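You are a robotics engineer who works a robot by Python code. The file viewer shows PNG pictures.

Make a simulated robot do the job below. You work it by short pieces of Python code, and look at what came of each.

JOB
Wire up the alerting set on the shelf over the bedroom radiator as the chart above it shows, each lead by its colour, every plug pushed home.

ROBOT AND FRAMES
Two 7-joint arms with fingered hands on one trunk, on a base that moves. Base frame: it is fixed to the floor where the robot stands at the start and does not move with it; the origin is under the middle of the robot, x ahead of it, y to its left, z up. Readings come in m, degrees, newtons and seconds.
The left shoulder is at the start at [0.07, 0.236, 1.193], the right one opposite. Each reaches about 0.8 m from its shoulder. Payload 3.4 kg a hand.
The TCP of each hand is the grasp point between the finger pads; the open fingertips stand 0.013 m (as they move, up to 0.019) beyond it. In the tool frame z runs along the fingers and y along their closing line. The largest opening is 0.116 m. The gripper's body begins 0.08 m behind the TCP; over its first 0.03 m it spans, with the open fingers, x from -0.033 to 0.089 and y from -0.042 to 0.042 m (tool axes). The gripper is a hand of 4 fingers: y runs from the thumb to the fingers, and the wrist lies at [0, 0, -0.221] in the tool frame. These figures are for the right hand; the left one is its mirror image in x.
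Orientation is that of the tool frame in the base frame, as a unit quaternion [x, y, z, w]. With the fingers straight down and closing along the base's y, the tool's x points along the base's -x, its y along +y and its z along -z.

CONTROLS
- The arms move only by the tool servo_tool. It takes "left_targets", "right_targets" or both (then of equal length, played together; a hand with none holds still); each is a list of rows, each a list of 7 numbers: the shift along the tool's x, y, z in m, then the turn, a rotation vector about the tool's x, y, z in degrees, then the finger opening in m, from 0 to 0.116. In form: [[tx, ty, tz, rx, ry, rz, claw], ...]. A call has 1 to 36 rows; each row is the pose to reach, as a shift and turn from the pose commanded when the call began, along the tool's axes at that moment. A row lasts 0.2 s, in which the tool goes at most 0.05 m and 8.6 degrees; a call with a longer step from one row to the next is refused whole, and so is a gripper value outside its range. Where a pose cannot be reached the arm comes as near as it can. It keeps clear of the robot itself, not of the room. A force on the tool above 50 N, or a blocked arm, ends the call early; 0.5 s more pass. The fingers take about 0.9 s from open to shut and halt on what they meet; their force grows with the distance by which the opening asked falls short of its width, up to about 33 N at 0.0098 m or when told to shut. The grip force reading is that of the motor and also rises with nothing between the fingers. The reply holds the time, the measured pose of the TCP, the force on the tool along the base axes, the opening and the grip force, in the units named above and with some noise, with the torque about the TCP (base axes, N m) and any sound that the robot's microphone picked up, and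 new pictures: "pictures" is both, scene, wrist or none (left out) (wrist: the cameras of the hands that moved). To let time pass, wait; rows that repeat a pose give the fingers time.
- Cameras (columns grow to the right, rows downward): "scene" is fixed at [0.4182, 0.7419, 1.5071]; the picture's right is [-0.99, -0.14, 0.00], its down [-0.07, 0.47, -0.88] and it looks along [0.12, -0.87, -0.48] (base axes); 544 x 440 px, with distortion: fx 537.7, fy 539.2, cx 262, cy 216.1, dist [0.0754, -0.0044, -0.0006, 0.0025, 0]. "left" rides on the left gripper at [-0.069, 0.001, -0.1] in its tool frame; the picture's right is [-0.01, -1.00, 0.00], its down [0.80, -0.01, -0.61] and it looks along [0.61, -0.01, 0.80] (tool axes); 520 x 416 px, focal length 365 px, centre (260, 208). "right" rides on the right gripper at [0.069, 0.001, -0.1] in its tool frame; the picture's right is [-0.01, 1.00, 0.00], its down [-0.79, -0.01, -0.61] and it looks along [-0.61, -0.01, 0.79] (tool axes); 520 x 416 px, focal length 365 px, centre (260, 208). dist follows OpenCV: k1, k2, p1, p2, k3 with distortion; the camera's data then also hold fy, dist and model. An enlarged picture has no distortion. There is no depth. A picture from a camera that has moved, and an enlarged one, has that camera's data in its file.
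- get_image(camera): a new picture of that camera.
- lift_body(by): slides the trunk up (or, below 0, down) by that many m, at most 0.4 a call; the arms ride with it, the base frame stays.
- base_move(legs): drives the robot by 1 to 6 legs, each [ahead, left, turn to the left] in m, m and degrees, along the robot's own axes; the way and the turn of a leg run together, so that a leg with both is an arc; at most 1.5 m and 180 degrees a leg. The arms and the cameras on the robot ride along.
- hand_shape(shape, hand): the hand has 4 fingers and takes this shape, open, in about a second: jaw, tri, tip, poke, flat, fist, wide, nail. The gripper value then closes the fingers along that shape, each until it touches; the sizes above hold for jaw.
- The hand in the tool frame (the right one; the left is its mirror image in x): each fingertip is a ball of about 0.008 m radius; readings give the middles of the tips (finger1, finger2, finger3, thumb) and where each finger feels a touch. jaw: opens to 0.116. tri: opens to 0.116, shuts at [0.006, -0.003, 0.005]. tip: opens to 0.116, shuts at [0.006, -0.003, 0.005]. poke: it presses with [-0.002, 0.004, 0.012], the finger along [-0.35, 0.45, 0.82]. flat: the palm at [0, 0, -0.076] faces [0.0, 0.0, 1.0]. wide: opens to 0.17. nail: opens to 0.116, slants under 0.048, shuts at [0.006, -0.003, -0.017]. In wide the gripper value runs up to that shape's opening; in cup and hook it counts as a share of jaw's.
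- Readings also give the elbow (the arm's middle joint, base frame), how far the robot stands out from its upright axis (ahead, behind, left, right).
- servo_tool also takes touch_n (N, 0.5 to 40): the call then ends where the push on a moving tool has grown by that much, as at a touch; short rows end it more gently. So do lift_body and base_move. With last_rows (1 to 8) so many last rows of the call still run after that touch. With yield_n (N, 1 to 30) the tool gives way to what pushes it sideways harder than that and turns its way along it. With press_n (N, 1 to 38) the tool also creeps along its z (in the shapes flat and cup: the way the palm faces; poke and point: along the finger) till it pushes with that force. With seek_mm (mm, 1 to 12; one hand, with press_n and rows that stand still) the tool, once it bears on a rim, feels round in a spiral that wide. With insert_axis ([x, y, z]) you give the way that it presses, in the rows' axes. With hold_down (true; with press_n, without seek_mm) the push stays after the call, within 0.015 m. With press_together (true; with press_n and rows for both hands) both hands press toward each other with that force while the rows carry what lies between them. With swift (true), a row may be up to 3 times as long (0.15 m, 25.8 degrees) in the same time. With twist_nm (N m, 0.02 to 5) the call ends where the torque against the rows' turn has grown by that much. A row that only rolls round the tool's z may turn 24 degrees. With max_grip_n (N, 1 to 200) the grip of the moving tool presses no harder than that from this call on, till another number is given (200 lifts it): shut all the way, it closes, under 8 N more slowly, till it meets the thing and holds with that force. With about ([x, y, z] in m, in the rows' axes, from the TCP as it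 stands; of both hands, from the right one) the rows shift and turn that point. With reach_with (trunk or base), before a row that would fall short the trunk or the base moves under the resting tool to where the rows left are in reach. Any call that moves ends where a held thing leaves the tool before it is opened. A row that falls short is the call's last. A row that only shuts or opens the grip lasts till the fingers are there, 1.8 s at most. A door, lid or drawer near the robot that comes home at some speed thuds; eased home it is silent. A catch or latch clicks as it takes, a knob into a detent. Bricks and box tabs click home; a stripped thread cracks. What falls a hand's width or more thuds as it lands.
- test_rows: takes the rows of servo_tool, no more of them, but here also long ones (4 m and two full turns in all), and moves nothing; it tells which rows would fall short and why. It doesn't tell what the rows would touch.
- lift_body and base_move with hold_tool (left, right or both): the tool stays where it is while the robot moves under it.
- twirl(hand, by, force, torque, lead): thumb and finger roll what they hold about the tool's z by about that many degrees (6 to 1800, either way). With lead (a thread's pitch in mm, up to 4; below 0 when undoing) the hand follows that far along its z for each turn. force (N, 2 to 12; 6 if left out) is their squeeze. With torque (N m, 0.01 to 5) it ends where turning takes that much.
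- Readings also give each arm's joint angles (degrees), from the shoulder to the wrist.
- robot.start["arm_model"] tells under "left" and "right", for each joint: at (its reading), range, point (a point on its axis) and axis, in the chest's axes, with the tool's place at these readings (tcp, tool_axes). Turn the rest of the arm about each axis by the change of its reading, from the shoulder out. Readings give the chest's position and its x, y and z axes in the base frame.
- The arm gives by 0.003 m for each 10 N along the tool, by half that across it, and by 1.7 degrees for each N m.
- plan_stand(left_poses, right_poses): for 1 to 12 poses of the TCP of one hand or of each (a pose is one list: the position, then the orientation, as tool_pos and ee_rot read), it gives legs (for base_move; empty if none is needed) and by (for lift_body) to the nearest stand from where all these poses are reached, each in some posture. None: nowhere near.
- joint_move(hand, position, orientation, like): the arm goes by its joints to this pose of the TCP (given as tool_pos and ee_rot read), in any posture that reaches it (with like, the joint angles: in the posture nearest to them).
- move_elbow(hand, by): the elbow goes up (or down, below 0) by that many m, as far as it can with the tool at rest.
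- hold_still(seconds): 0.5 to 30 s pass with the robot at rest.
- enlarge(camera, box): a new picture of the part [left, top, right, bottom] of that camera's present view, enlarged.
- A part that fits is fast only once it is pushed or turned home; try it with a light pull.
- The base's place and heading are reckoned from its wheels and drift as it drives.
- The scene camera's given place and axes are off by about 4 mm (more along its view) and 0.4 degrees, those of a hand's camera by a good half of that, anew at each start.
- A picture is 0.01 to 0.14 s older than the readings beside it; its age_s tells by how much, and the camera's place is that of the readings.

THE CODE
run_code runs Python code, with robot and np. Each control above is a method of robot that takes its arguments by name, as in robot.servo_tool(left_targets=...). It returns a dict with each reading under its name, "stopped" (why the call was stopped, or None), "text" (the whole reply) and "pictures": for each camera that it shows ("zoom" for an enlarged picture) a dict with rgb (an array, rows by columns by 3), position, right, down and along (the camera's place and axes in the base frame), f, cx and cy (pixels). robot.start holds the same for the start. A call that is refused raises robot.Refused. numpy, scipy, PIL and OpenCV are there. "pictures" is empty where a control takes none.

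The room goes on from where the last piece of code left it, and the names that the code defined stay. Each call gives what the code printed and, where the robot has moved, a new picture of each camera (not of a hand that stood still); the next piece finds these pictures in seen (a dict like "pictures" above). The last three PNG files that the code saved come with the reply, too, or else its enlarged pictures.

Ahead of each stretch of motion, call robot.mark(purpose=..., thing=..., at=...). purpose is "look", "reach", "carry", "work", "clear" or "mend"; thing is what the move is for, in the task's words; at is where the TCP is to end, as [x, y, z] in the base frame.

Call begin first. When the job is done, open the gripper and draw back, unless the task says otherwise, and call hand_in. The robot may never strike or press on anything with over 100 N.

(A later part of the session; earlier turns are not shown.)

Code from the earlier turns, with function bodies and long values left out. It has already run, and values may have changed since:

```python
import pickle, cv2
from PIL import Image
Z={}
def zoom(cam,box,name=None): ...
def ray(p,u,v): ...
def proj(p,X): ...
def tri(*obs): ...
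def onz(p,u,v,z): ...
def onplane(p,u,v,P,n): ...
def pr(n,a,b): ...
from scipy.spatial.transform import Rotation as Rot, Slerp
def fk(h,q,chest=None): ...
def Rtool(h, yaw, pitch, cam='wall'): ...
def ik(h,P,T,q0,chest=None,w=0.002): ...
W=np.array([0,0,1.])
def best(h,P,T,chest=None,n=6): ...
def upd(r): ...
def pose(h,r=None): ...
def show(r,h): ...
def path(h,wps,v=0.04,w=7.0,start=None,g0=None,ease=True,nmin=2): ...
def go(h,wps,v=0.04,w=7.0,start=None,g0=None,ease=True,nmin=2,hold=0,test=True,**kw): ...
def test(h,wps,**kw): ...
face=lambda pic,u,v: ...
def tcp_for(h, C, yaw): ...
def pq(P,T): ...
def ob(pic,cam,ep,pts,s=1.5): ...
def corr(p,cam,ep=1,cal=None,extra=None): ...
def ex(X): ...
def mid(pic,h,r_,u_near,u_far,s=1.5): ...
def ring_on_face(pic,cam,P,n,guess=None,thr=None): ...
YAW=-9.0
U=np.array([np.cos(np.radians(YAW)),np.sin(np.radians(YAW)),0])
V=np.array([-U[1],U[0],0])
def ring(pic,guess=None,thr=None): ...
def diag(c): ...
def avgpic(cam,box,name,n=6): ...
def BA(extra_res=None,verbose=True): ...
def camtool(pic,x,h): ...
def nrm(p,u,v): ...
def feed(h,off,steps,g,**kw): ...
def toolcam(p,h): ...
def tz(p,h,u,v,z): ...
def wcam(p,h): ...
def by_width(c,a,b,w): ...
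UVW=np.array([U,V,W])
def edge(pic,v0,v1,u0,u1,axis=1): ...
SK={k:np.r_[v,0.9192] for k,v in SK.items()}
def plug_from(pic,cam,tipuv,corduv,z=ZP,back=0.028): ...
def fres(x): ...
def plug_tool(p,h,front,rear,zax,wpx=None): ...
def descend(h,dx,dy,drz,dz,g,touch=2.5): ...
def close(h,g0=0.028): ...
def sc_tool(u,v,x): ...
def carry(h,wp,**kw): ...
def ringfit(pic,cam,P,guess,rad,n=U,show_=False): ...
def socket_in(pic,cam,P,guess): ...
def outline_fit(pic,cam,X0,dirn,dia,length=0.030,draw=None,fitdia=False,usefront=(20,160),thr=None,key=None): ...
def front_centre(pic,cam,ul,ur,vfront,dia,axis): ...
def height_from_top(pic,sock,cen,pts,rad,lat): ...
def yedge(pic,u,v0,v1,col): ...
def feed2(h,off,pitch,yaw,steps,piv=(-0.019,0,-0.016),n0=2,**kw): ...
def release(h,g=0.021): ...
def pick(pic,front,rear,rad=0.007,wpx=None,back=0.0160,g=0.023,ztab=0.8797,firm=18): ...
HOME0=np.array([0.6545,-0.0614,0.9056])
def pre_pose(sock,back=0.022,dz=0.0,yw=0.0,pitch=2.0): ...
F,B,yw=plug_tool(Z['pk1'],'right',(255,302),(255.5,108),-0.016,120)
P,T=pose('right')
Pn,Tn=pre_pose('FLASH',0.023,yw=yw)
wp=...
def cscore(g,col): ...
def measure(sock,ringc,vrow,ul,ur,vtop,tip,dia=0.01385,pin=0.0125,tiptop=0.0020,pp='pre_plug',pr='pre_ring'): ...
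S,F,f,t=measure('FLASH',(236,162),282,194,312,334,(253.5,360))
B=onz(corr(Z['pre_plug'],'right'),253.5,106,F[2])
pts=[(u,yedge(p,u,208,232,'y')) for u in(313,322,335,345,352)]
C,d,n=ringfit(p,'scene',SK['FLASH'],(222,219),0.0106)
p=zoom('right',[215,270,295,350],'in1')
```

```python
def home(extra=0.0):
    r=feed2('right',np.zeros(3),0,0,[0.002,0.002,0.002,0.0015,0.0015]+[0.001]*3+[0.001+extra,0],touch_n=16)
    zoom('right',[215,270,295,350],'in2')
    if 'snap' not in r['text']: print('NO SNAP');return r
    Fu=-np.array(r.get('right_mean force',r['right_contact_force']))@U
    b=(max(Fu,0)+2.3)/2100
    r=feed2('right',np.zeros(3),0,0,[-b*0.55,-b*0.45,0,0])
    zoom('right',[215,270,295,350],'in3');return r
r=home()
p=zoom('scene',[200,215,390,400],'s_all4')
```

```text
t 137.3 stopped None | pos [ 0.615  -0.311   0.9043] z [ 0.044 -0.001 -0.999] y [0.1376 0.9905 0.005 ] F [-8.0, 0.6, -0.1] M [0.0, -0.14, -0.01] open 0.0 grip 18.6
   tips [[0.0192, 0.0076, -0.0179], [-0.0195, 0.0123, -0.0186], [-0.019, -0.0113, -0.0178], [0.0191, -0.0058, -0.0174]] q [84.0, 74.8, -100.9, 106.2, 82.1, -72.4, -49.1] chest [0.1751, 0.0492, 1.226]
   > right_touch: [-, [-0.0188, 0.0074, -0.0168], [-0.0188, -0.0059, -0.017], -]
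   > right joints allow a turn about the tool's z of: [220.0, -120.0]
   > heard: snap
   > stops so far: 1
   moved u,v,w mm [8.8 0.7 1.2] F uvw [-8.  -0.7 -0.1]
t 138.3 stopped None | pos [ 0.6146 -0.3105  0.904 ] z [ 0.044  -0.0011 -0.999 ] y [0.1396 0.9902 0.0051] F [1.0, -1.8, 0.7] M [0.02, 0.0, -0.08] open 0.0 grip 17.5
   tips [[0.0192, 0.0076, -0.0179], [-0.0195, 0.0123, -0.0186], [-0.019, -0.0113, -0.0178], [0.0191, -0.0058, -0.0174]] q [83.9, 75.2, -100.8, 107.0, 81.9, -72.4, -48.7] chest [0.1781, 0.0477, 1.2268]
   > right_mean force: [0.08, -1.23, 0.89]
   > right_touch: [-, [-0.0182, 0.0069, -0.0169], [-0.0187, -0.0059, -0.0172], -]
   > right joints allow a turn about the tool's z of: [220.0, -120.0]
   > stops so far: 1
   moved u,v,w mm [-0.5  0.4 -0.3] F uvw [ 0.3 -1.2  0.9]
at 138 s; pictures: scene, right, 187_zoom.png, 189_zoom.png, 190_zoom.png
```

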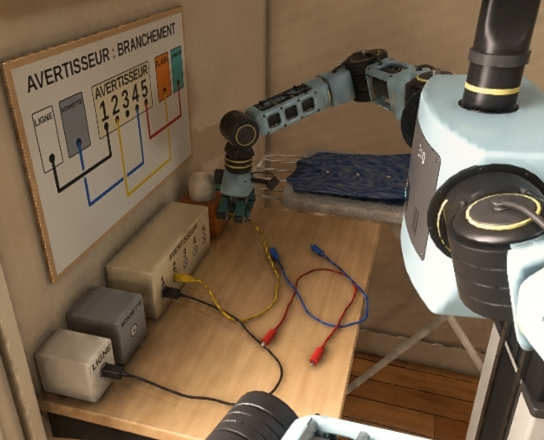

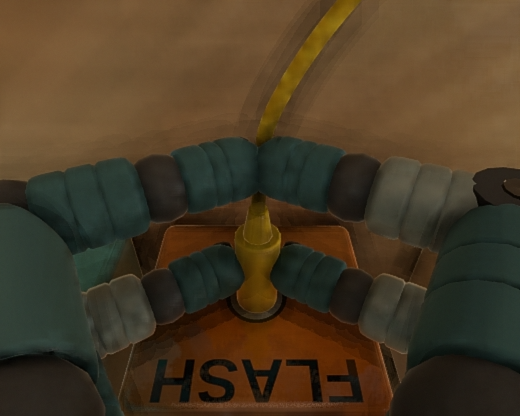

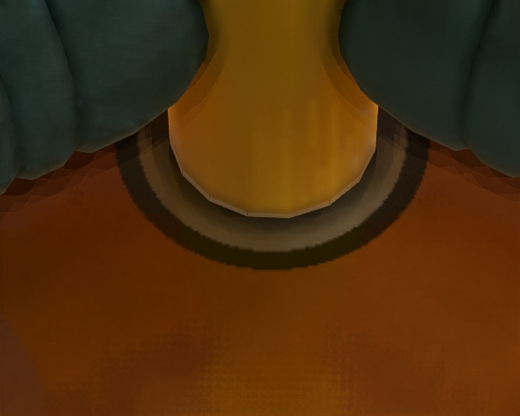

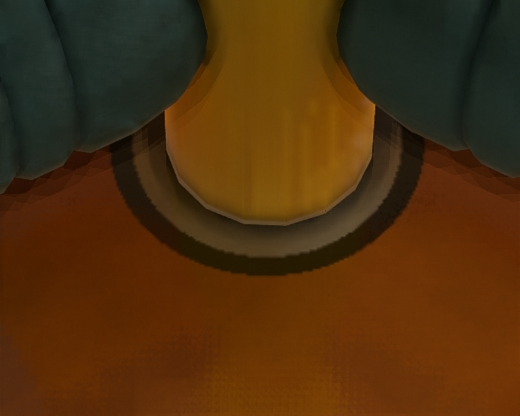

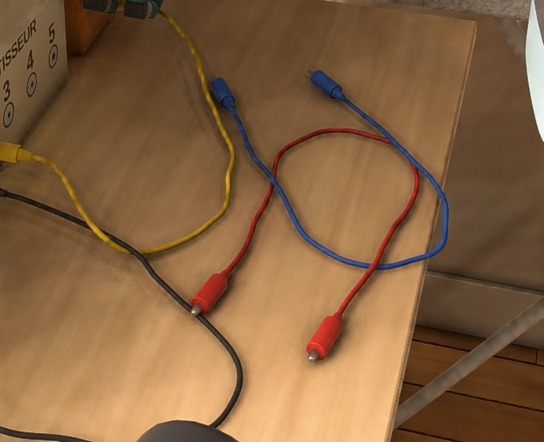

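```python
r=feed2('right',np.zeros(3),0,0,[-0.0009,0,0])
p=zoom('right',[215,270,295,350],'in4')
p=zoom('scene',[245,305,335,375],'s_red2')
p=zoom('scene',[250,230,330,295],'s_blue2')
```

```text
t 139.0 stopped None | pos [ 0.6129 -0.3108  0.9034] z [ 0.0439 -0.003  -0.999 ] y [0.1377 0.9905 0.003 ] F [3.2, -2.5, -0.2] M [0.01, 0.03, -0.06] open 0.0 grip 18.2
   tips [[0.0192, 0.0076, -0.0179], [-0.0195, 0.0123, -0.0186], [-0.019, -0.0113, -0.0178], [0.0191, -0.0058, -0.0174]] q [84.0, 75.3, -100.8, 107.1, 82.0, -72.6, -48.7] chest [0.1798, 0.0485, 1.2263]
   > right_mean force: [2.94, -1.62, 0.36]
   > right_touch: [-, [-0.0178, 0.0077, -0.0167], [-0.019, -0.0057, -0.0171], -]
   > right joints allow a turn about the tool's z of: [220.0, -120.0]
   > stops so far: 1
   moved u,v,w mm [-1.6 -0.6 -0.6] F uvw [ 3.2 -1.1  0.4]
at 139 s; pictures: scene, 193_zoom.png, 194_zoom.png, 195_zoom.png
```

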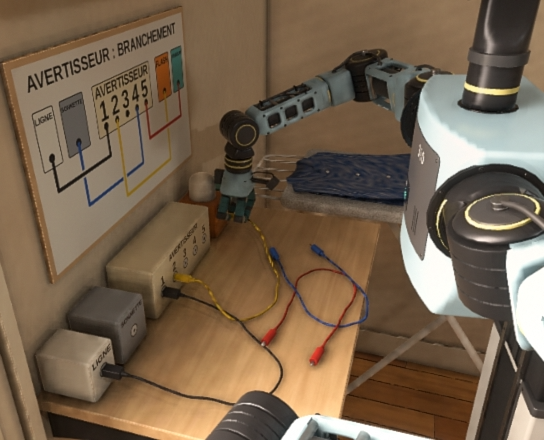

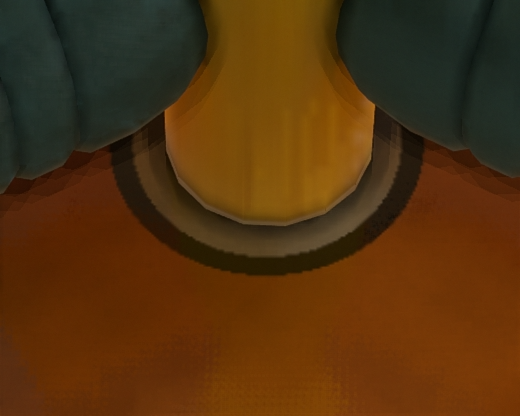

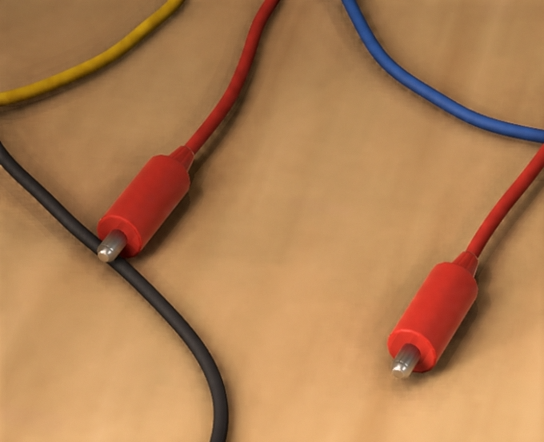

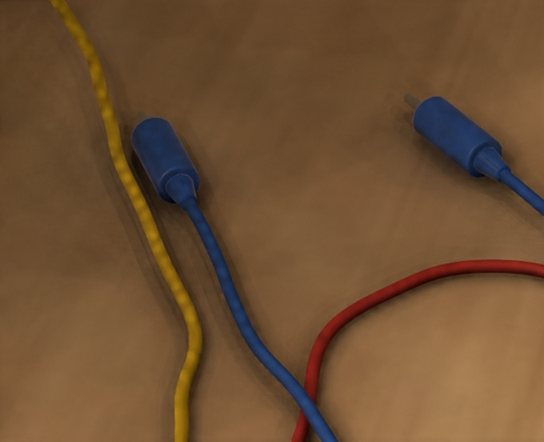

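```python
C,y=plug_from('s_red2','scene',(105,257),(188,150),z=0.8877,back=0.025)
Pg,Tg=tcp_for('right',C,y)
c=corr(Z['s_red2'],'scene')
X=np.array([onz(c,u,v,0.8815) for u,v in[(0,150),(30,185),(60,215),(90,240),(130,270),(170,310)]]);print('black in tool',np.round(((X-Pg)@Tg)[:,:2]*1000).tolist())
P,T=pose('right')
wp=[(P+[0,0,0.026]-0.010*U,T,0.021),(np.array([0.56,-0.20,0.94]),Rtool('right',15,0,'robot'),0.025),(np.r_[Pg[:2]-[0,0.02],0.922],Tg,0.025),(np.r_[Pg[:2],0.895],Tg,0.025)]
t=test('right',wp,v=0.035,g0=0.021)
if 'every row is in reach' in t['text']:
    robot.mark(purpose='clear',thing='yellow plug in FLASH',at=list(P+[0,0,0.026]))
    r=release('right')
    robot.mark(purpose='reach',thing='red lead, plug for AVERTISSEUR 5',at=[*map(float,Pg[:2]),0.871])
    r=go('right',wp,v=0.035,g0=0.021,hold=1)
    p=zoom('right',[190,150,330,310],'r_r1a')
```

```text
tip [0.504  0.0631 0.8877] cord [0.4864 0.016  0.8877] len 0.0504 centre [0.4952 0.0394 0.8877] yaw 69.5
black in tool [[-13.0, -51.0], [-22.0, -36.0], [-29.0, -22.0], [-34.0, -10.0], [-40.0, 5.0], [-48.0, 22.0]]
15 rows: every row is in reach
right fingertips at the last pose, as now bent (base frame): [[0.474, 0.006, 0.914], [0.483, 0.043, 0.914], [0.504, 0.035, 0.914], [0.486, 0.002, 0.914]]
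t 140.6 stopped None | pos [ 0.6126 -0.3109  0.903 ] z [ 0.0439 -0.003  -0.999 ] y [0.1377 0.9905 0.003 ] F [-0.1, -0.3, 0.9] M [-0.05, -0.01, 0.02] open 0.0207 grip 0.0
   tips [[0.0192, 0.0189, -0.0172], [-0.0192, 0.019, -0.0166], [-0.0195, -0.0181, -0.0166], [0.0193, -0.0178, -0.0168]] q [83.9, 75.2, -100.8, 106.9, 81.9, -72.5, -48.9] chest [0.1789, 0.0489, 1.2258]
   > right_mean force: [0.1, 0.18, 0.22]
   > right joints allow a turn about the tool's z of: [220.0, -120.0]
   > stops so far: 1
t 144.2 stopped None | pos [0.4883 0.0229 0.8959] z [-0.0033 -0.0023 -1.    ] y [-0.9375  0.348   0.0023] F [0.1, -0.4, 0.4] M [-0.01, 0.01, -0.01] open 0.0238 grip 0.0
   tips [[0.0187, 0.0217, -0.0167], [-0.0193, 0.02, -0.0164], [-0.0187, -0.0201, -0.017], [0.0192, -0.0194, -0.0166]] q [81.8, 24.9, -103.2, 120.8, 74.8, -79.8, -61.5] chest [0.1768, 0.0501, 1.2238]
   > right joints allow a turn about the tool's z of: [250.0, -110.0]
   > stops so far: 1
at 144 s; pictures: scene, right, 200_zoom.png
```

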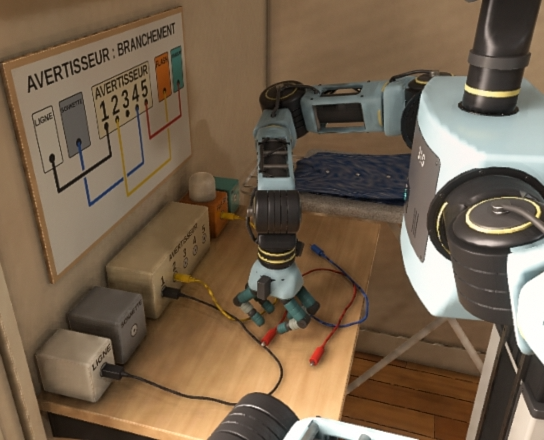

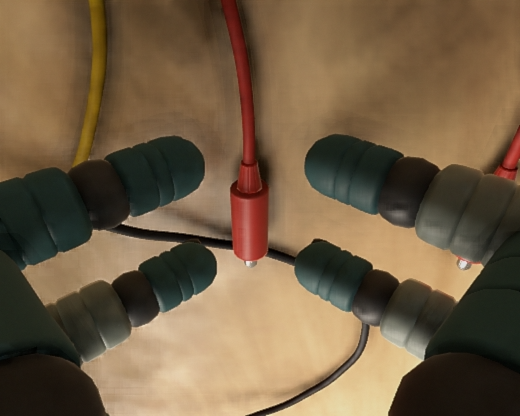

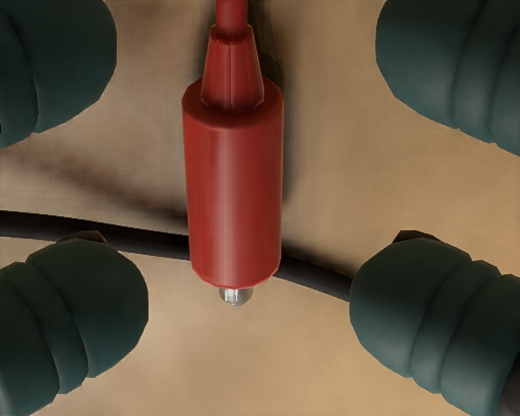

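```python
p=Z['r_r1a'];zt=pose('right')[0][2]-0.8797
print([tz(p,'right',u,v,zt-0.0018).round(4) for u,v in((20,225),(100,235),(170,246),(300,270),(340,285))])
F,B,yw=plug_tool(p,'right',(235.5,260),(233,103),zt-0.007,89)
print('tip',tz(p,'right',236,304,zt-0.008),'rear width',100/p['f']*((B-toolcam(p,'right')['position'])@toolcam(p,'right')['along']))
```

```text
[array([-0.0317, -0.0368,  0.0144]), array([-0.034 , -0.0244,  0.0144]), array([-0.0365, -0.0134,  0.0144]), array([-0.0421,  0.0075,  0.0144]), array([-0.0456,  0.0142,  0.0144])]
front [-0.0347 -0.0028  0.0092] rear [-0.0052 -0.0023  0.0092] len 0.0295 turn about z 0.82
diam 0.013785602494254413
tip [-0.0434 -0.0029  0.0082] rear width 0.013605756569280961
at 144 s; pictures: none, as the robot has not moved
```

```python
r=pick(Z['r_r1a'],(235.5,260),(233,103),wpx=89)
R_r1g=r;Z['r_r1g']=Z['pk1']
```

```text
front [-0.0347 -0.0028  0.0092] rear [-0.0052 -0.0023  0.0092] len 0.0295 turn about z 0.82
diam 0.013785602494254413
shift [ 0.0003 -0.0023] turn 0.821098846244551
t 146.9 stopped stopped in row 10 (right hand): the force on the tool changed by as much as was asked; the commanded pose now lies on the row's line, as far along as the tool got | pos [0.4913 0.0211 0.8726] z [-0.0033 -0.0023 -1.    ] y [-0.934   0.3573  0.0023] F [1.3, -0.3, 1.3] M [-0.01, 0.02, -0.03] open 0.0223 grip 0.0
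   tips [[0.0191, 0.0208, -0.0166], [-0.0191, 0.0189, -0.0169], [-0.0191, -0.02, -0.0175], [0.0194, -0.0191, -0.0177]] q [79.3, 24.5, -105.4, 118.5, 71.6, -77.7, -61.8] chest [0.1769, 0.0502, 1.2238]
   > right_touch: [[0.0165, 0.0177, -0.0078], -, [-0.0204, -0.0168, -0.008], -]
   > right joints allow a turn about the tool's z of: [260.0, -110.0]
   > stops so far: 1
   > stopped in row 10 (right hand): the force on the tool changed by as much as was asked; the commanded pose now lies on the row's line, as far along as the tool got
t 148.4 stopped None | pos [0.4911 0.0209 0.8725] z [-0.0049 -0.0034 -1.    ] y [-0.935   0.3547  0.0034] F [-0.9, 0.8, 4.6] M [-0.07, 0.03, 0.01] open 0.0008 grip 5.4
   tips [[0.0181, 0.0079, -0.0174], [-0.0195, 0.0133, -0.0179], [-0.0194, -0.0128, -0.0185], [0.0197, -0.0059, -0.0171]] q [79.3, 24.4, -105.5, 118.3, 71.7, -77.7, -61.9] chest [0.1764, 0.0503, 1.2238]
   > right_touch: [[0.0164, 0.0053, -0.0085], [-0.0183, 0.0072, -0.0168], [-0.0196, -0.0073, -0.0171], [0.0168, -0.0018, -0.0103]]
   > right joints allow a turn about the tool's z of: [260.0, -110.0]
   > stops so far: 1
t 149.3 stopped None | pos [0.4914 0.0208 0.8706] z [-0.0056  0.001  -1.    ] y [-0.935   0.3547  0.0056] F [0.2, 0.4, 2.2] M [0.06, 0.0, -0.03] open 0.0009 grip 18.0
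   tips [[0.019, 0.0075, -0.0182], [-0.0183, 0.0116, -0.0173], [-0.0197, -0.0114, -0.0182], [0.0192, -0.0049, -0.0189]] q [79.2, 24.5, -105.6, 118.4, 71.4, -77.5, -61.8] chest [0.1767, 0.0503, 1.2238]
   > right_mean force: [-0.17, 0.24, 2.51]
   > right_touch: [-, [-0.0183, 0.0073, -0.0182], [-0.0194, -0.007, -0.0179], -]
   > right joints allow a turn about the tool's z of: [260.0, -110.0]
   > stops so far: 1
at 149 s; pictures: scene, right, 203_zoom.png, 206_zoom.png
```

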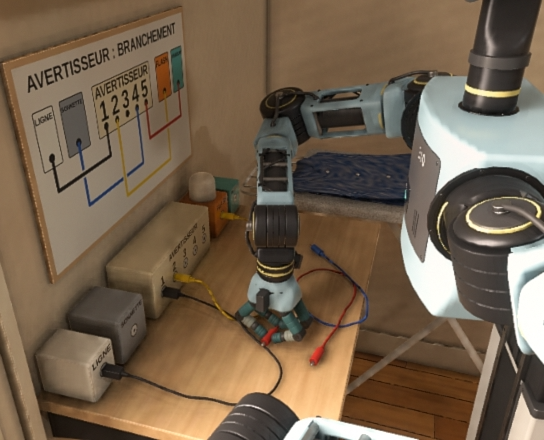

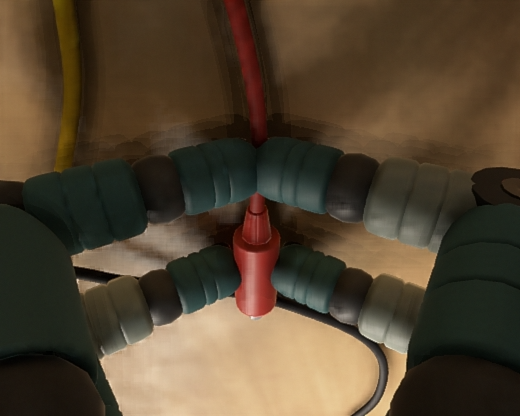

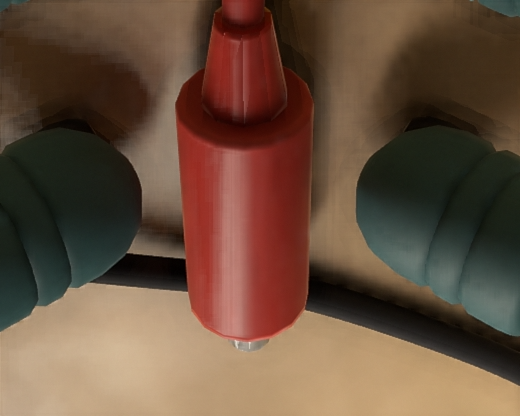

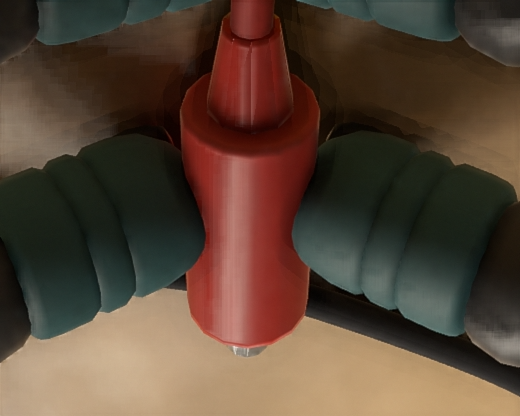

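```python
F,B,yw=plug_tool(Z['pk1'],'right',(248,300),(249.5,108),-0.016,120)
P,T=pose('right')
Pn,Tn=pre_pose('A5',0.020,yw=yw,pitch=2.5);print(Pn)
robot.mark(purpose='carry',thing='red lead, plug to AVERTISSEUR 5',at=list(Pn+0.02*U))
wp=[(P+[0,0,0.020],T,0.0),(np.array([0.525,-0.02,0.917]),Rtool('right',52,0,'robot'),0.0),(np.array([0.570,-0.125,0.917]),Rtool('right',18,1,'robot'),0.0),(Pn-0.008*U,Tn,0.0),(Pn,Tn,0.0)]
t=test('right',wp,v=0.022,g0=0)
if 'every row is in reach' in t['text']:
    r=carry('right',wp,v=0.022)
    p=zoom('right',[200,200,320,340],'pre_plug')
    p=zoom('right',[218,298,298,368],'pre_ring')
    p=zoom('scene',[175,205,255,275],'pre_scene')
```

```text
front [-0.0349 -0.0004 -0.016 ] rear [-0.0048  0.0003 -0.016 ] len 0.0301 turn about z 1.26
diam 0.014060049978025417
[ 0.6125 -0.2005  0.9056]
15 rows: every row is in reach
right fingertips at the last pose, as now bent (base frame): [[0.592, -0.192, 0.924], [0.63, -0.192, 0.926], [0.627, -0.216, 0.926], [0.59, -0.204, 0.925]]
t 152.8 stopped None | pos [ 0.6092 -0.2012  0.9077] z [ 0.0474 -0.0094 -0.9988] y [ 0.1418  0.9899 -0.0026] F [0.2, 0.4, -0.8] M [0.01, -0.01, 0.01] open 0.0007 grip 18.1
   tips [[0.0196, 0.0055, -0.0179], [-0.0183, 0.0116, -0.0173], [-0.0197, -0.0114, -0.0182], [0.0192, -0.0049, -0.0189]] q [80.6, 62.6, -96.8, 113.7, 77.1, -76.6, -28.9] chest [0.1788, 0.0493, 1.2249]
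   > right_touch: [-, [-0.0178, 0.0071, -0.0171], [-0.0192, -0.0064, -0.0167], -]
   > right joints allow a turn about the tool's z of: [200.0, -140.0]
   > stops so far: 1
at 153 s; pictures: scene, right, 210_zoom.png, 211_zoom.png, 212_zoom.png
```

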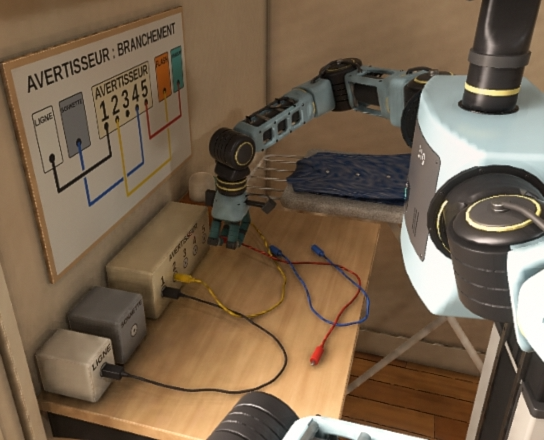

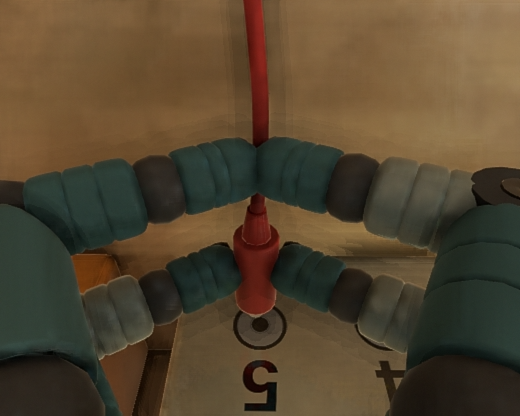

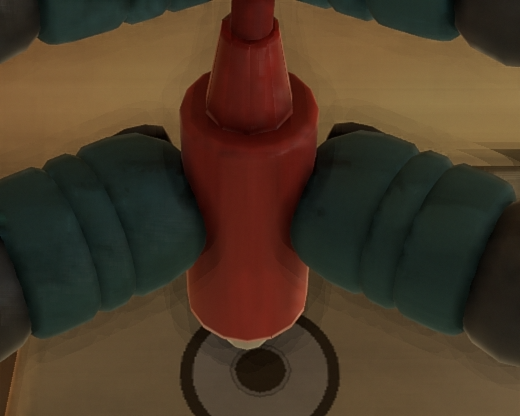

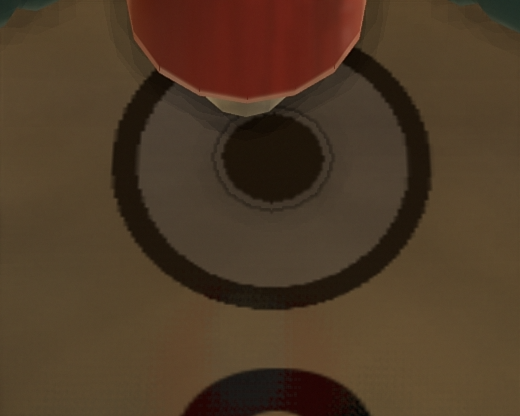

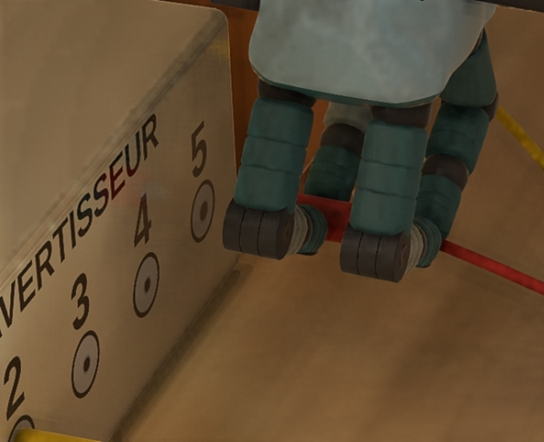

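```python
# calibrate the red pin's tip on the shelf picture
pg=Z['r_r1g'];l=edge(pg,285,295,181,195);r_=edge(pg,285,295,301,315);vt=edge(pg,338,352,240,256,0)
u0=Rot.from_euler('z',69.2-1.26,degrees=True).apply([1,0,0]);F0=front_centre(pg,'right',l,r_,vt,0.01385,u0)
tp0=onplane(corr(pg,'right'),247,357,F0+0.008*u0,u0);print(l,r_,vt,F0,(tp0-F0)[2]*1000)
RT=(tp0-F0)[2]
S,F,f,t=measure('A5',(272,157),285,189,307,340,(246.5,349),pin=0.008,tiptop=RT)
B=onz(corr(Z['pre_plug'],'right'),249,106,F[2]);print('plug yaw',np.degrees(np.arctan2(*(F-B)[[1,0]])))
p=Z['pre_scene']
pts=[(u,yedge(p,u,184,210,'r')) for u in(307,315,325,337,347)];print(pts)
C,d,n=ringfit(p,'scene',SK['A5'],(203,211),0.0106);print(C,d,n,proj(corr(p,'scene'),C))
print(height_from_top(p,'A5',proj(corr(p,'scene'),C)+[1.2,0.1],pts,0.007,f[1]/1000))
Image.fromarray(cv2.resize(np.clip(p['rgb'][150:290,170:390]*1.8,0,255).astype(np.uint8),None,fx=4,fy=4,interpolation=cv2.INTER_CUBIC)).save('cmp.png')
```

```text
186.21167051493552 307.6594967824258 345.7359376844759 [0.5042 0.0503 0.8886] 2.598813906307451
socket [ 0.6652 -0.2105  0.9215] ring on plane 20.99 inliers 73
edges 187.0 307.1 339.6 | front [-23.85  -1.51   4.23] | tip [-15.85  -1.63   4.5 ] | pitch 2.0
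plug yaw -9.27454905654543
[(307, np.float64(194.22419627749576)), (315, np.float64(195.52504472271914)), (325, np.float64(197.44659300184162)), (337, np.float64(199.62060301507537)), (347, np.float64(201.32616487455198))]
[ 0.6649 -0.2083  0.9197] 0.02147392477854555 39 [202.2378 210.4689]
(array([ 0.6647, -0.2092,  0.9191]), [(np.float64(-35.2), np.float64(3.51)), (np.float64(-38.0), np.float64(3.49)), (np.float64(-41.5), np.float64(3.36)), (np.float64(-45.7), np.float64(3.26)), (np.float64(-49.2), np.float64(3.21))])
at 153 s; pictures: cmp.png
```

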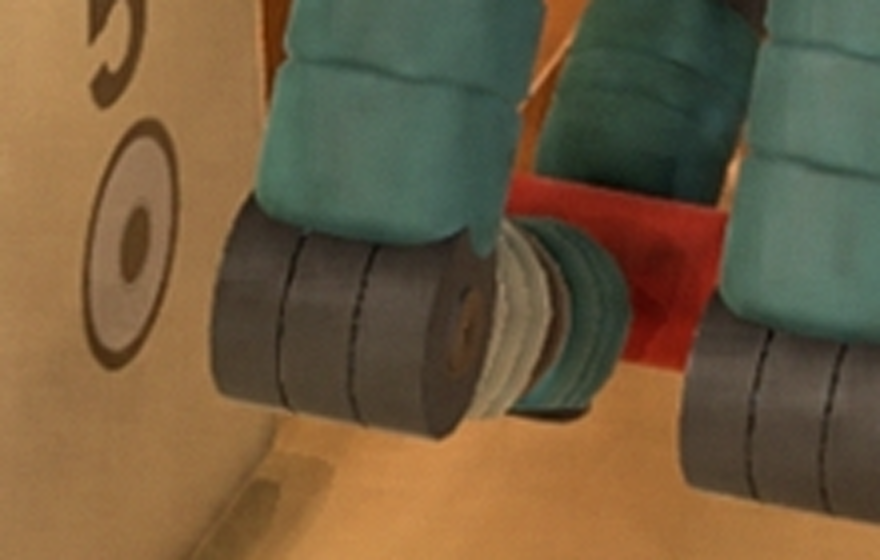

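```python
robot.mark(purpose='work',thing='red plug into AVERTISSEUR 5',at=list(pose('right')[0]+0.024*U-0.0036*W))
r=feed2('right',0.00155*V-0.0036*W,-1.5,0,[0.003,0.003,0.003,0.003]+[0.0015]*9,touch_n=3.5)
p=zoom('right',[215,270,295,350],'in1')
```

```text
t 155.0 stopped stopped in row 9 (right hand): the force on the tool changed by as much as was asked; the commanded pose now lies on the row's line, as far along as the tool got | pos [ 0.6253 -0.2029  0.9037] z [ 0.0237 -0.0057 -0.9997] y [ 0.1417  0.9899 -0.0023] F [-0.5, -0.7, 0.5] M [0.0, -0.05, -0.06] open 0.0007 grip 17.4
   tips [[0.0196, 0.0055, -0.0179], [-0.0183, 0.0116, -0.0173], [-0.0197, -0.0114, -0.0182], [0.0192, -0.0049, -0.0189]] q [80.3, 59.7, -96.1, 108.3, 79.2, -77.1, -31.7] chest [0.1785, 0.0492, 1.2249]
   > right_touch: [-, [-0.0181, 0.0072, -0.0169], [-0.0186, -0.0071, -0.0174], -]
   > right joints allow a turn about the tool's z of: [200.0, -140.0]
   > stops so far: 1
   > stopped in row 9 (right hand): the force on the tool changed by as much as was asked; the commanded pose now lies on the row's line, as far along as the tool got
   moved u,v,w mm [16.2  0.8 -4. ] F uvw [-0.4 -0.8  0.5]
at 155 s; pictures: scene, right, 215_zoom.png
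```

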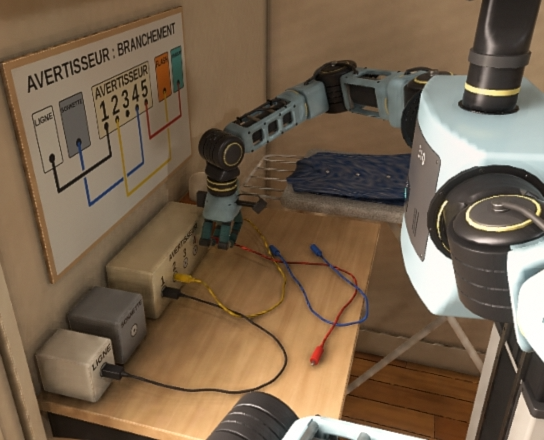

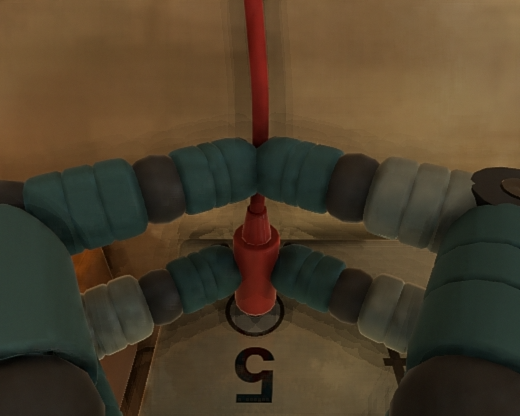

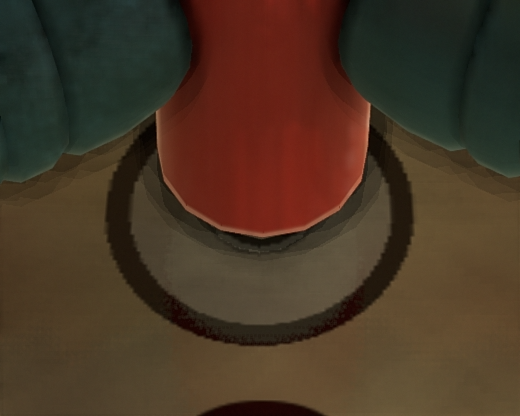

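```python
def home(total=0.013):
    st_=[0.002,0.002,0.002,0.0015,0.0015];rest=total-0.009;n=int(np.ceil(rest/0.001))
    r=feed2('right',np.zeros(3),0,0,st_+[rest/n]*n+[0,0],touch_n=16)
    zoom('right',[215,270,295,350],'in2')
    if 'snap' not in r['text']: print('NO SNAP');return r
    Fu=-np.array(r.get('right_mean force',r['right_contact_force']))@U
    b=max(Fu,0)/2100+0.0016
    r=feed2('right',np.zeros(3),0,0,[-b*0.55,-b*0.45,0,0])
    zoom('right',[215,270,295,350],'in3');return r
r=home(0.012)
p=zoom('scene',[245,225,335,295],'s_blue3')
```

```text
t 157.3 stopped None | pos [ 0.6325 -0.2039  0.9042] z [ 0.0257 -0.0058 -0.9997] y [ 0.1398  0.9902 -0.0022] F [-13.0, 1.7, 0.2] M [-0.01, -0.23, -0.02] open 0.0007 grip 17.5
   tips [[0.0196, 0.0055, -0.0179], [-0.0183, 0.0116, -0.0173], [-0.0197, -0.0114, -0.0182], [0.0192, -0.0049, -0.0189]] q [80.1, 58.4, -95.8, 105.7, 79.7, -77.1, -33.2] chest [0.1738, 0.0501, 1.2249]
   > right_mean force: [-12.05, 0.94, 0.3]
   > right_touch: [-, [-0.0184, 0.0069, -0.0166], [-0.0191, -0.0067, -0.0179], -]
   > right joints allow a turn about the tool's z of: [200.0, -140.0]
   > heard: snap
   > stops so far: 1
   moved u,v,w mm [7.3 0.1 0.5] F uvw [-12.   -1.    0.3]
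t 158.2 stopped None | pos [ 0.6314 -0.2025  0.9039] z [ 0.0257 -0.0058 -0.9997] y [ 0.1398  0.9902 -0.0022] F [2.6, 0.0, 1.6] M [-0.05, -0.02, -0.01] open 0.0007 grip 18.6
   tips [[0.0196, 0.0055, -0.0179], [-0.0183, 0.0116, -0.0173], [-0.0197, -0.0114, -0.0182], [0.0192, -0.0049, -0.0189]] q [80.0, 59.1, -95.7, 106.9, 79.4, -77.2, -32.6] chest [0.1788, 0.0491, 1.2239]
   > right_mean force: [0.13, -0.22, 1.07]
   > right_touch: [-, [-0.0181, 0.0068, -0.0167], [-0.0192, -0.007, -0.0186], -]
   > right joints allow a turn about the tool's z of: [200.0, -140.0]
   > stops so far: 1
   moved u,v,w mm [-1.3  1.2 -0.3] F uvw [ 0.2 -0.2  1.1]
at 158 s; pictures: scene, right, 218_zoom.png, 220_zoom.png, 221_zoom.png
```

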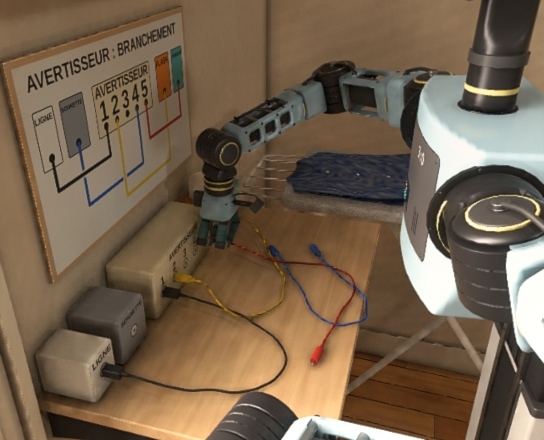

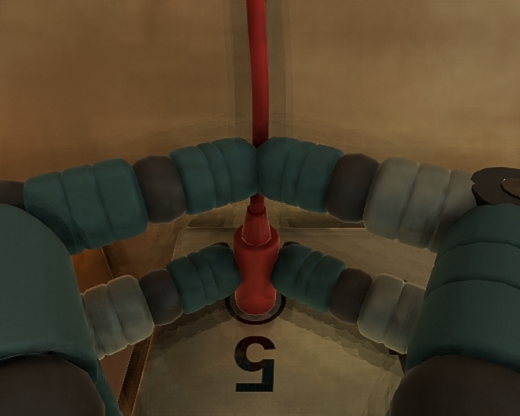

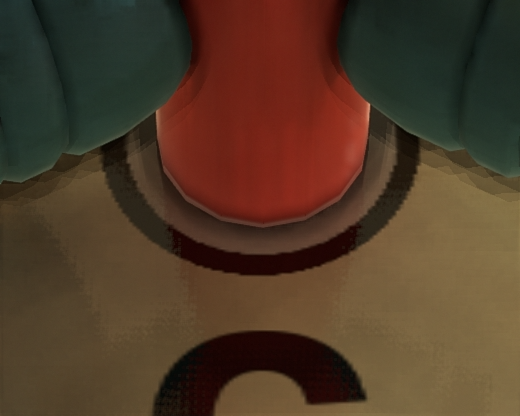

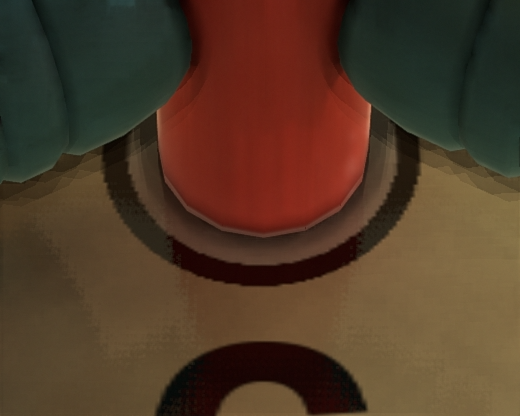

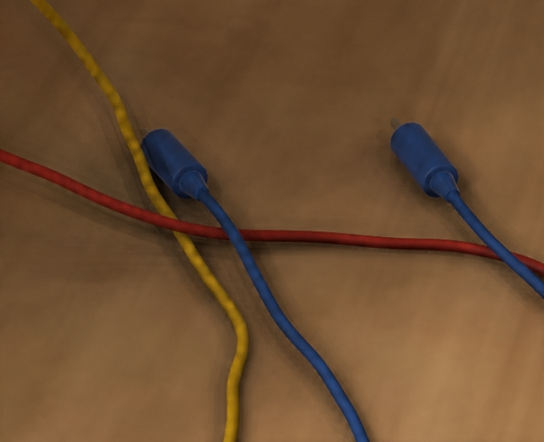

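```python
r=feed2('right',np.zeros(3),0,0,[-0.0008,0,0])
p=zoom('right',[215,270,295,350],'in4')
p=zoom('scene',[252,232,312,282],'s_blue4')
C,y=plug_from('s_blue3','scene',(150,132),(205,195),z=0.8867,back=0.026)
Pg,Tg=tcp_for('right',C,y)
c=corr(Z['s_blue3'],'scene')
for n,z,uv in(('yellow',0.883,[(110,100),(128,135),(147,180),(170,215),(190,248),(215,285)]),('red',0.885,[(110,203),(170,222),(235,234),(300,238),(400,243)])):
    X=np.array([onz(c,u,v,z) for u,v in uv]);print(n,np.round(((X-Pg)@Tg)[:,:2]*1000).tolist())
```

```text
t 158.9 stopped None | pos [ 0.6312 -0.2026  0.9039] z [ 0.0238 -0.0036 -0.9997] y [ 0.1376  0.9905 -0.0003] F [4.6, -0.4, 0.8] M [-0.01, 0.03, 0.0] open 0.0007 grip 17.8
   tips [[0.0196, 0.0055, -0.0179], [-0.0183, 0.0116, -0.0173], [-0.0197, -0.0114, -0.0182], [0.0192, -0.0049, -0.0189]] q [80.1, 59.2, -95.6, 107.0, 79.5, -77.3, -32.6] chest [0.1796, 0.0484, 1.2245]
   > right_mean force: [4.64, -0.4, 0.73]
   > right_touch: [-, [-0.0179, 0.0072, -0.0167], [-0.0187, -0.0069, -0.0182], -]
   > right joints allow a turn about the tool's z of: [200.0, -140.0]
   > stops so far: 1
   moved u,v,w mm [-0.2 -0.1  0. ] F uvw [4.6 0.3 0.7]
tip [ 0.5303 -0.253   0.8867] cord [ 0.5062 -0.2143  0.8867] len 0.0456 centre [ 0.52   -0.2364  0.8867] yaw -58.1
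yellow [[-70.0, 2.0], [-45.0, 6.0], [-15.0, 12.0], [8.0, 14.0], [30.0, 17.0], [53.0, 19.0]]
red [[-4.0, 31.0], [15.0, 17.0], [31.0, 0.0], [42.0, -19.0], [59.0, -49.0]]
at 159 s; pictures: scene, 224_zoom.png, 225_zoom.png
```

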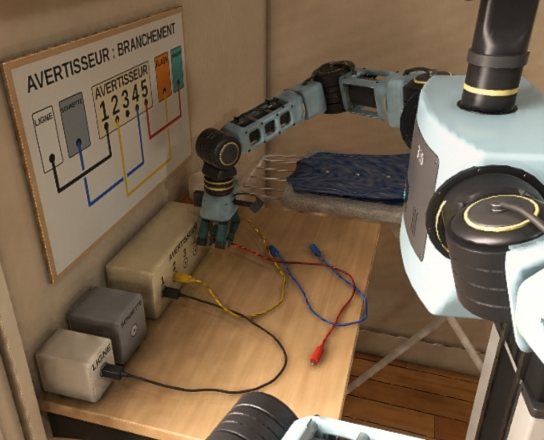

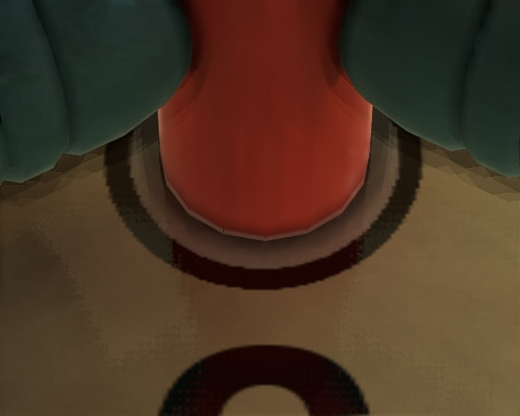

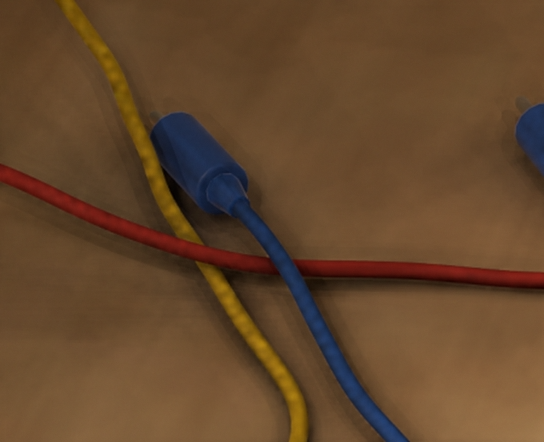

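```python
P,T=pose('right')
wp=[(P+[0,0,0.025]-0.010*U,T,0.021),(np.r_[Pg[:2]+[0.02,0.005],0.925],Rtool('right',-48,0,'robot'),0.023),(np.r_[Pg[:2],0.897],Tg,0.023)]
t=test('right',wp,v=0.025,g0=0.021)
if 'every row is in reach' in t['text']:
    robot.mark(purpose='clear',thing='red plug in AVERTISSEUR 5',at=list(P+[0,0,0.025]))
    r=release('right')
    robot.mark(purpose='reach',thing='blue lead, plug for SONNETTE',at=[*map(float,Pg[:2]),0.880])
    r=go('right',wp,v=0.025,g0=0.021,hold=1)
    p=zoom('right',[170,60,350,320],'r_b1w')
    p=zoom('right',[190,150,330,310],'r_b1a')
```

```text
10 rows: every row is in reach
right fingertips at the last pose, as now bent (base frame): [[0.503, -0.201, 0.914], [0.528, -0.23, 0.914], [0.507, -0.243, 0.914], [0.493, -0.207, 0.915]]
t 160.9 stopped None | pos [ 0.6299 -0.2028  0.9034] z [ 0.0237 -0.0057 -0.9997] y [ 0.1398  0.9902 -0.0023] F [0.2, 0.6, -0.1] M [-0.02, -0.02, 0.0] open 0.0211 grip 0.0
   tips [[0.0191, 0.0191, -0.0169], [-0.0192, 0.0194, -0.0166], [-0.0186, -0.0197, -0.0177], [0.0199, -0.0195, -0.0172]] q [80.0, 59.1, -95.7, 107.0, 79.5, -77.3, -32.5] chest [0.1782, 0.0495, 1.225]
   > right_mean force: [0.1, 0.39, -0.2]
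   > right joints allow a turn about the tool's z of: [200.0, -140.0]
   > stops so far: 1
t 163.4 stopped None | pos [ 0.5105 -0.2213  0.897 ] z [ 0.0035 -0.0019 -1.    ] y [0.848  0.53   0.0019] F [0.2, -0.2, -0.5] M [0.0, -0.02, 0.0] open 0.0228 grip 0.0
   tips [[0.0191, 0.0204, -0.0171], [-0.0193, 0.0192, -0.0173], [-0.0186, -0.0197, -0.0177], [0.0189, -0.0199, -0.0169]] q [73.3, 78.7, -95.5, 132.9, 72.0, -76.3, 24.6] chest [0.1778, 0.0499, 1.225]
   > right joints allow a turn about the tool's z of: [140.0, -190.0]
   > stops so far: 1
at 163 s; pictures: scene, right, 230_zoom.png, 231_zoom.png
```

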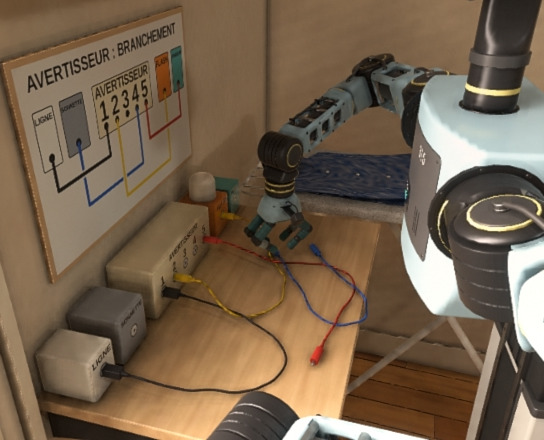

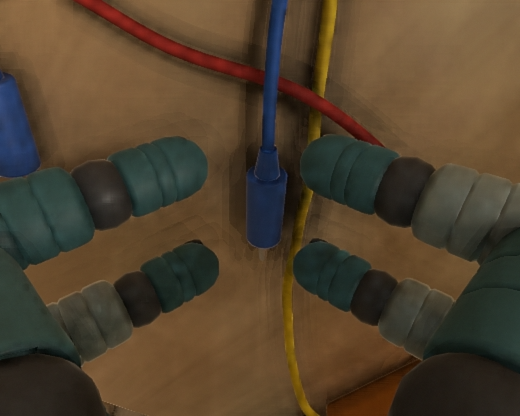

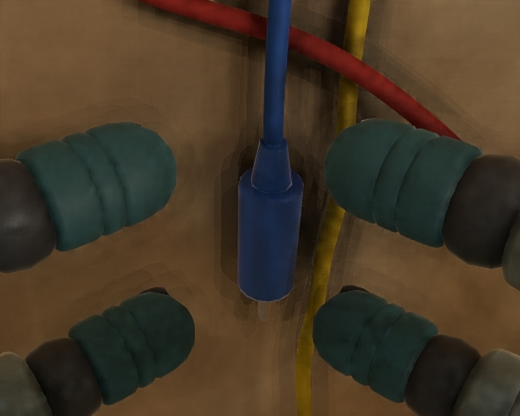

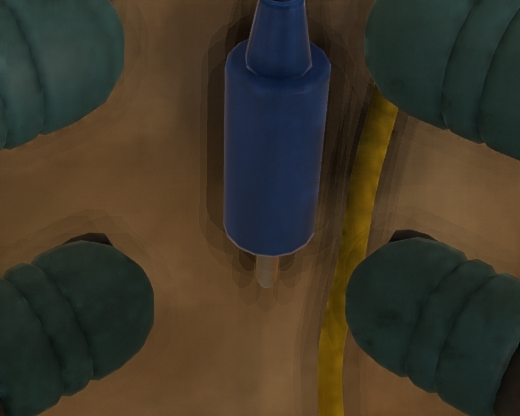

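```python
P,T=pose('right');zt=P[2]-0.8797
F,B,yw=plug_tool(Z['r_b1a'],'right',(269.5,228),(278,65),zt-0.007,91)
print('rear diam',105/Z['r_b1a']['f']*((B-toolcam(Z['r_b1a'],'right')['position'])@toolcam(Z['r_b1a'],'right')['along']))
cw=toolcam(Z['r_b1w'],'right');cs=corr(Z['s_blue4'],'scene')
def curve(wpts,spts):
    sp=np.array(spts,float);dense=np.vstack([np.linspace(sp[i],sp[i+1],30) for i in range(len(sp)-1)])
    out=[]
    for u,v in wpts:
        o,d=ray(cw,u,v);best_=None
        for s in np.linspace(0.08,0.24,321):
            X=o+d*s;e=np.linalg.norm(dense-proj(cs,P+T@X),axis=1).min()
            if best_ is None or e<best_[0]: best_=(e,X)
        X=best_[1];out.append([round(X[0]*1000),round(X[1]*1000),'h',round((zt-X[2])*1000,1)])
    return out
print('yellow',curve([(357,20),(349,95),(335,225),(320,285),(304,380)],[(68,0),(110,70),(130,120),(155,178),(178,222),(205,268),(245,328),(285,385)]))
print('red',curve([(180,5),(240,20),(310,46),(360,75),(410,105),(445,132)],[(0,174),(60,200),(120,228),(190,250),(260,265),(320,269),(420,273),(544,280)]))
print('blue',curve([(280,10),(277,70),(274,138)],[(240,205),(262,232),(285,268),(315,330),(355,392)]))
print('plug',tri((dict(cw,position=P+T@cw['position'],right=T@cw['right'],down=T@cw['down'],along=T@cw['along']),274,141),(cs,241,207)))
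for n,uv,h_ in(('yellow',[(357,20),(349,95),(335,225),(320,285),(304,380)],0.002),('red',[(180,5),(240,20),(310,46),(360,75),(410,105),(445,132)],0.005)):
    print(n,[np.round(tz(Z['r_b1w'],'right',u,v,zt-h_)[:2]*1000).tolist() for u,v in uv])
```

```text
front [-0.0291  0.0025  0.0103] rear [0.0001 0.0038 0.0103] len 0.0292 turn about z 2.46
diam 0.013849969251878149
rear diam 0.014020705835329588
yellow [[35, 19, 'h', np.float64(6.0)], [21, 19, 'h', np.float64(7.8)], [-6, 17, 'h', np.float64(13.4)], [-22, 15, 'h', np.float64(15.3)], [-48, 12, 'h', np.float64(21.1)]]
red [[37, -13, 'h', np.float64(3.4)], [35, -2, 'h', np.float64(6.1)], [31, 11, 'h', np.float64(8.8)], [26, 20, 'h', np.float64(10.7)], [22, 29, 'h', np.float64(14.1)], [17, 36, 'h', np.float64(16.1)]]
blue [[38, 5, 'h', np.float64(11.4)], [28, 5, 'h', np.float64(12.7)], [14, 4, 'h', np.float64(12.9)]]
plug (array([ 0.5067, -0.2077,  0.8917]), [0.4, 0.4])
yellow [[33.0, 20.0], [18.0, 20.0], [-15.0, 19.0], [-34.0, 17.0], [-72.0, 14.0]]
red [[37.0, -13.0], [34.0, -2.0], [29.0, 11.0], [24.0, 21.0], [17.0, 32.0], [11.0, 40.0]]
at 163 s; pictures: none, as the robot has not moved
```

```python
P,T=pose('right');dz=P[2]-(0.8707+0.0055)
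rows=[[-0.003,-0.001,dz*0.4,0,0,1,0.023],[-0.005,-0.002,dz*0.8,0,0,2,0.023],[-0.005,-0.003,dz,0,0,2.5,0.023]]+[[-0.005,-0.003-d,dz,0,0,2.5,0.023] for d in(0.004,0.010,0.017,0.024,0.030,0.034,0.035)]
rows=[list(map(float,x)) for x in rows]
t=robot.test_rows(right_targets=rows);print(t['text'])
if 'every row is in reach' in t['text']:
    robot.mark(purpose='work',thing='blue plug: slide it clear of the yellow and red cords',at=list(P+T@np.array(rows[-1][:3])))
    r=upd(robot.servo_tool(right_targets=rows,touch_n=6));show(r,'right')
    p=zoom('right',[170,90,370,350],'r_b1w2')
    p=zoom('right',[210,190,330,340],'r_b1b')
```

```text
every row is in reach
right fingertips at the last pose, as now bent (base frame): [[0.488, -0.218, 0.893], [0.507, -0.251, 0.893], [0.473, -0.271, 0.893], [0.454, -0.238, 0.893]]
t 166.3 stopped None | pos [ 0.4803 -0.2438  0.8755] z [-0.0027 -0.0007 -1.    ] y [ 0.8705  0.4922 -0.0027] F [0.7, 1.1, 0.7] M [-0.05, 0.0, -0.04] open 0.0229 grip 0.1
   tips [[0.0191, 0.0204, -0.0171], [-0.0193, 0.0192, -0.0173], [-0.0186, -0.0197, -0.0177], [0.0189, -0.0199, -0.0169]] q [68.9, 85.8, -97.7, 135.8, 67.5, -71.6, 24.4] chest [0.1776, 0.0498, 1.225]
   > right joints allow a turn about the tool's z of: [140.0, -190.0]
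   > stops so far: 1
at 166 s; pictures: scene, right, 235_zoom.png, 236_zoom.png
```

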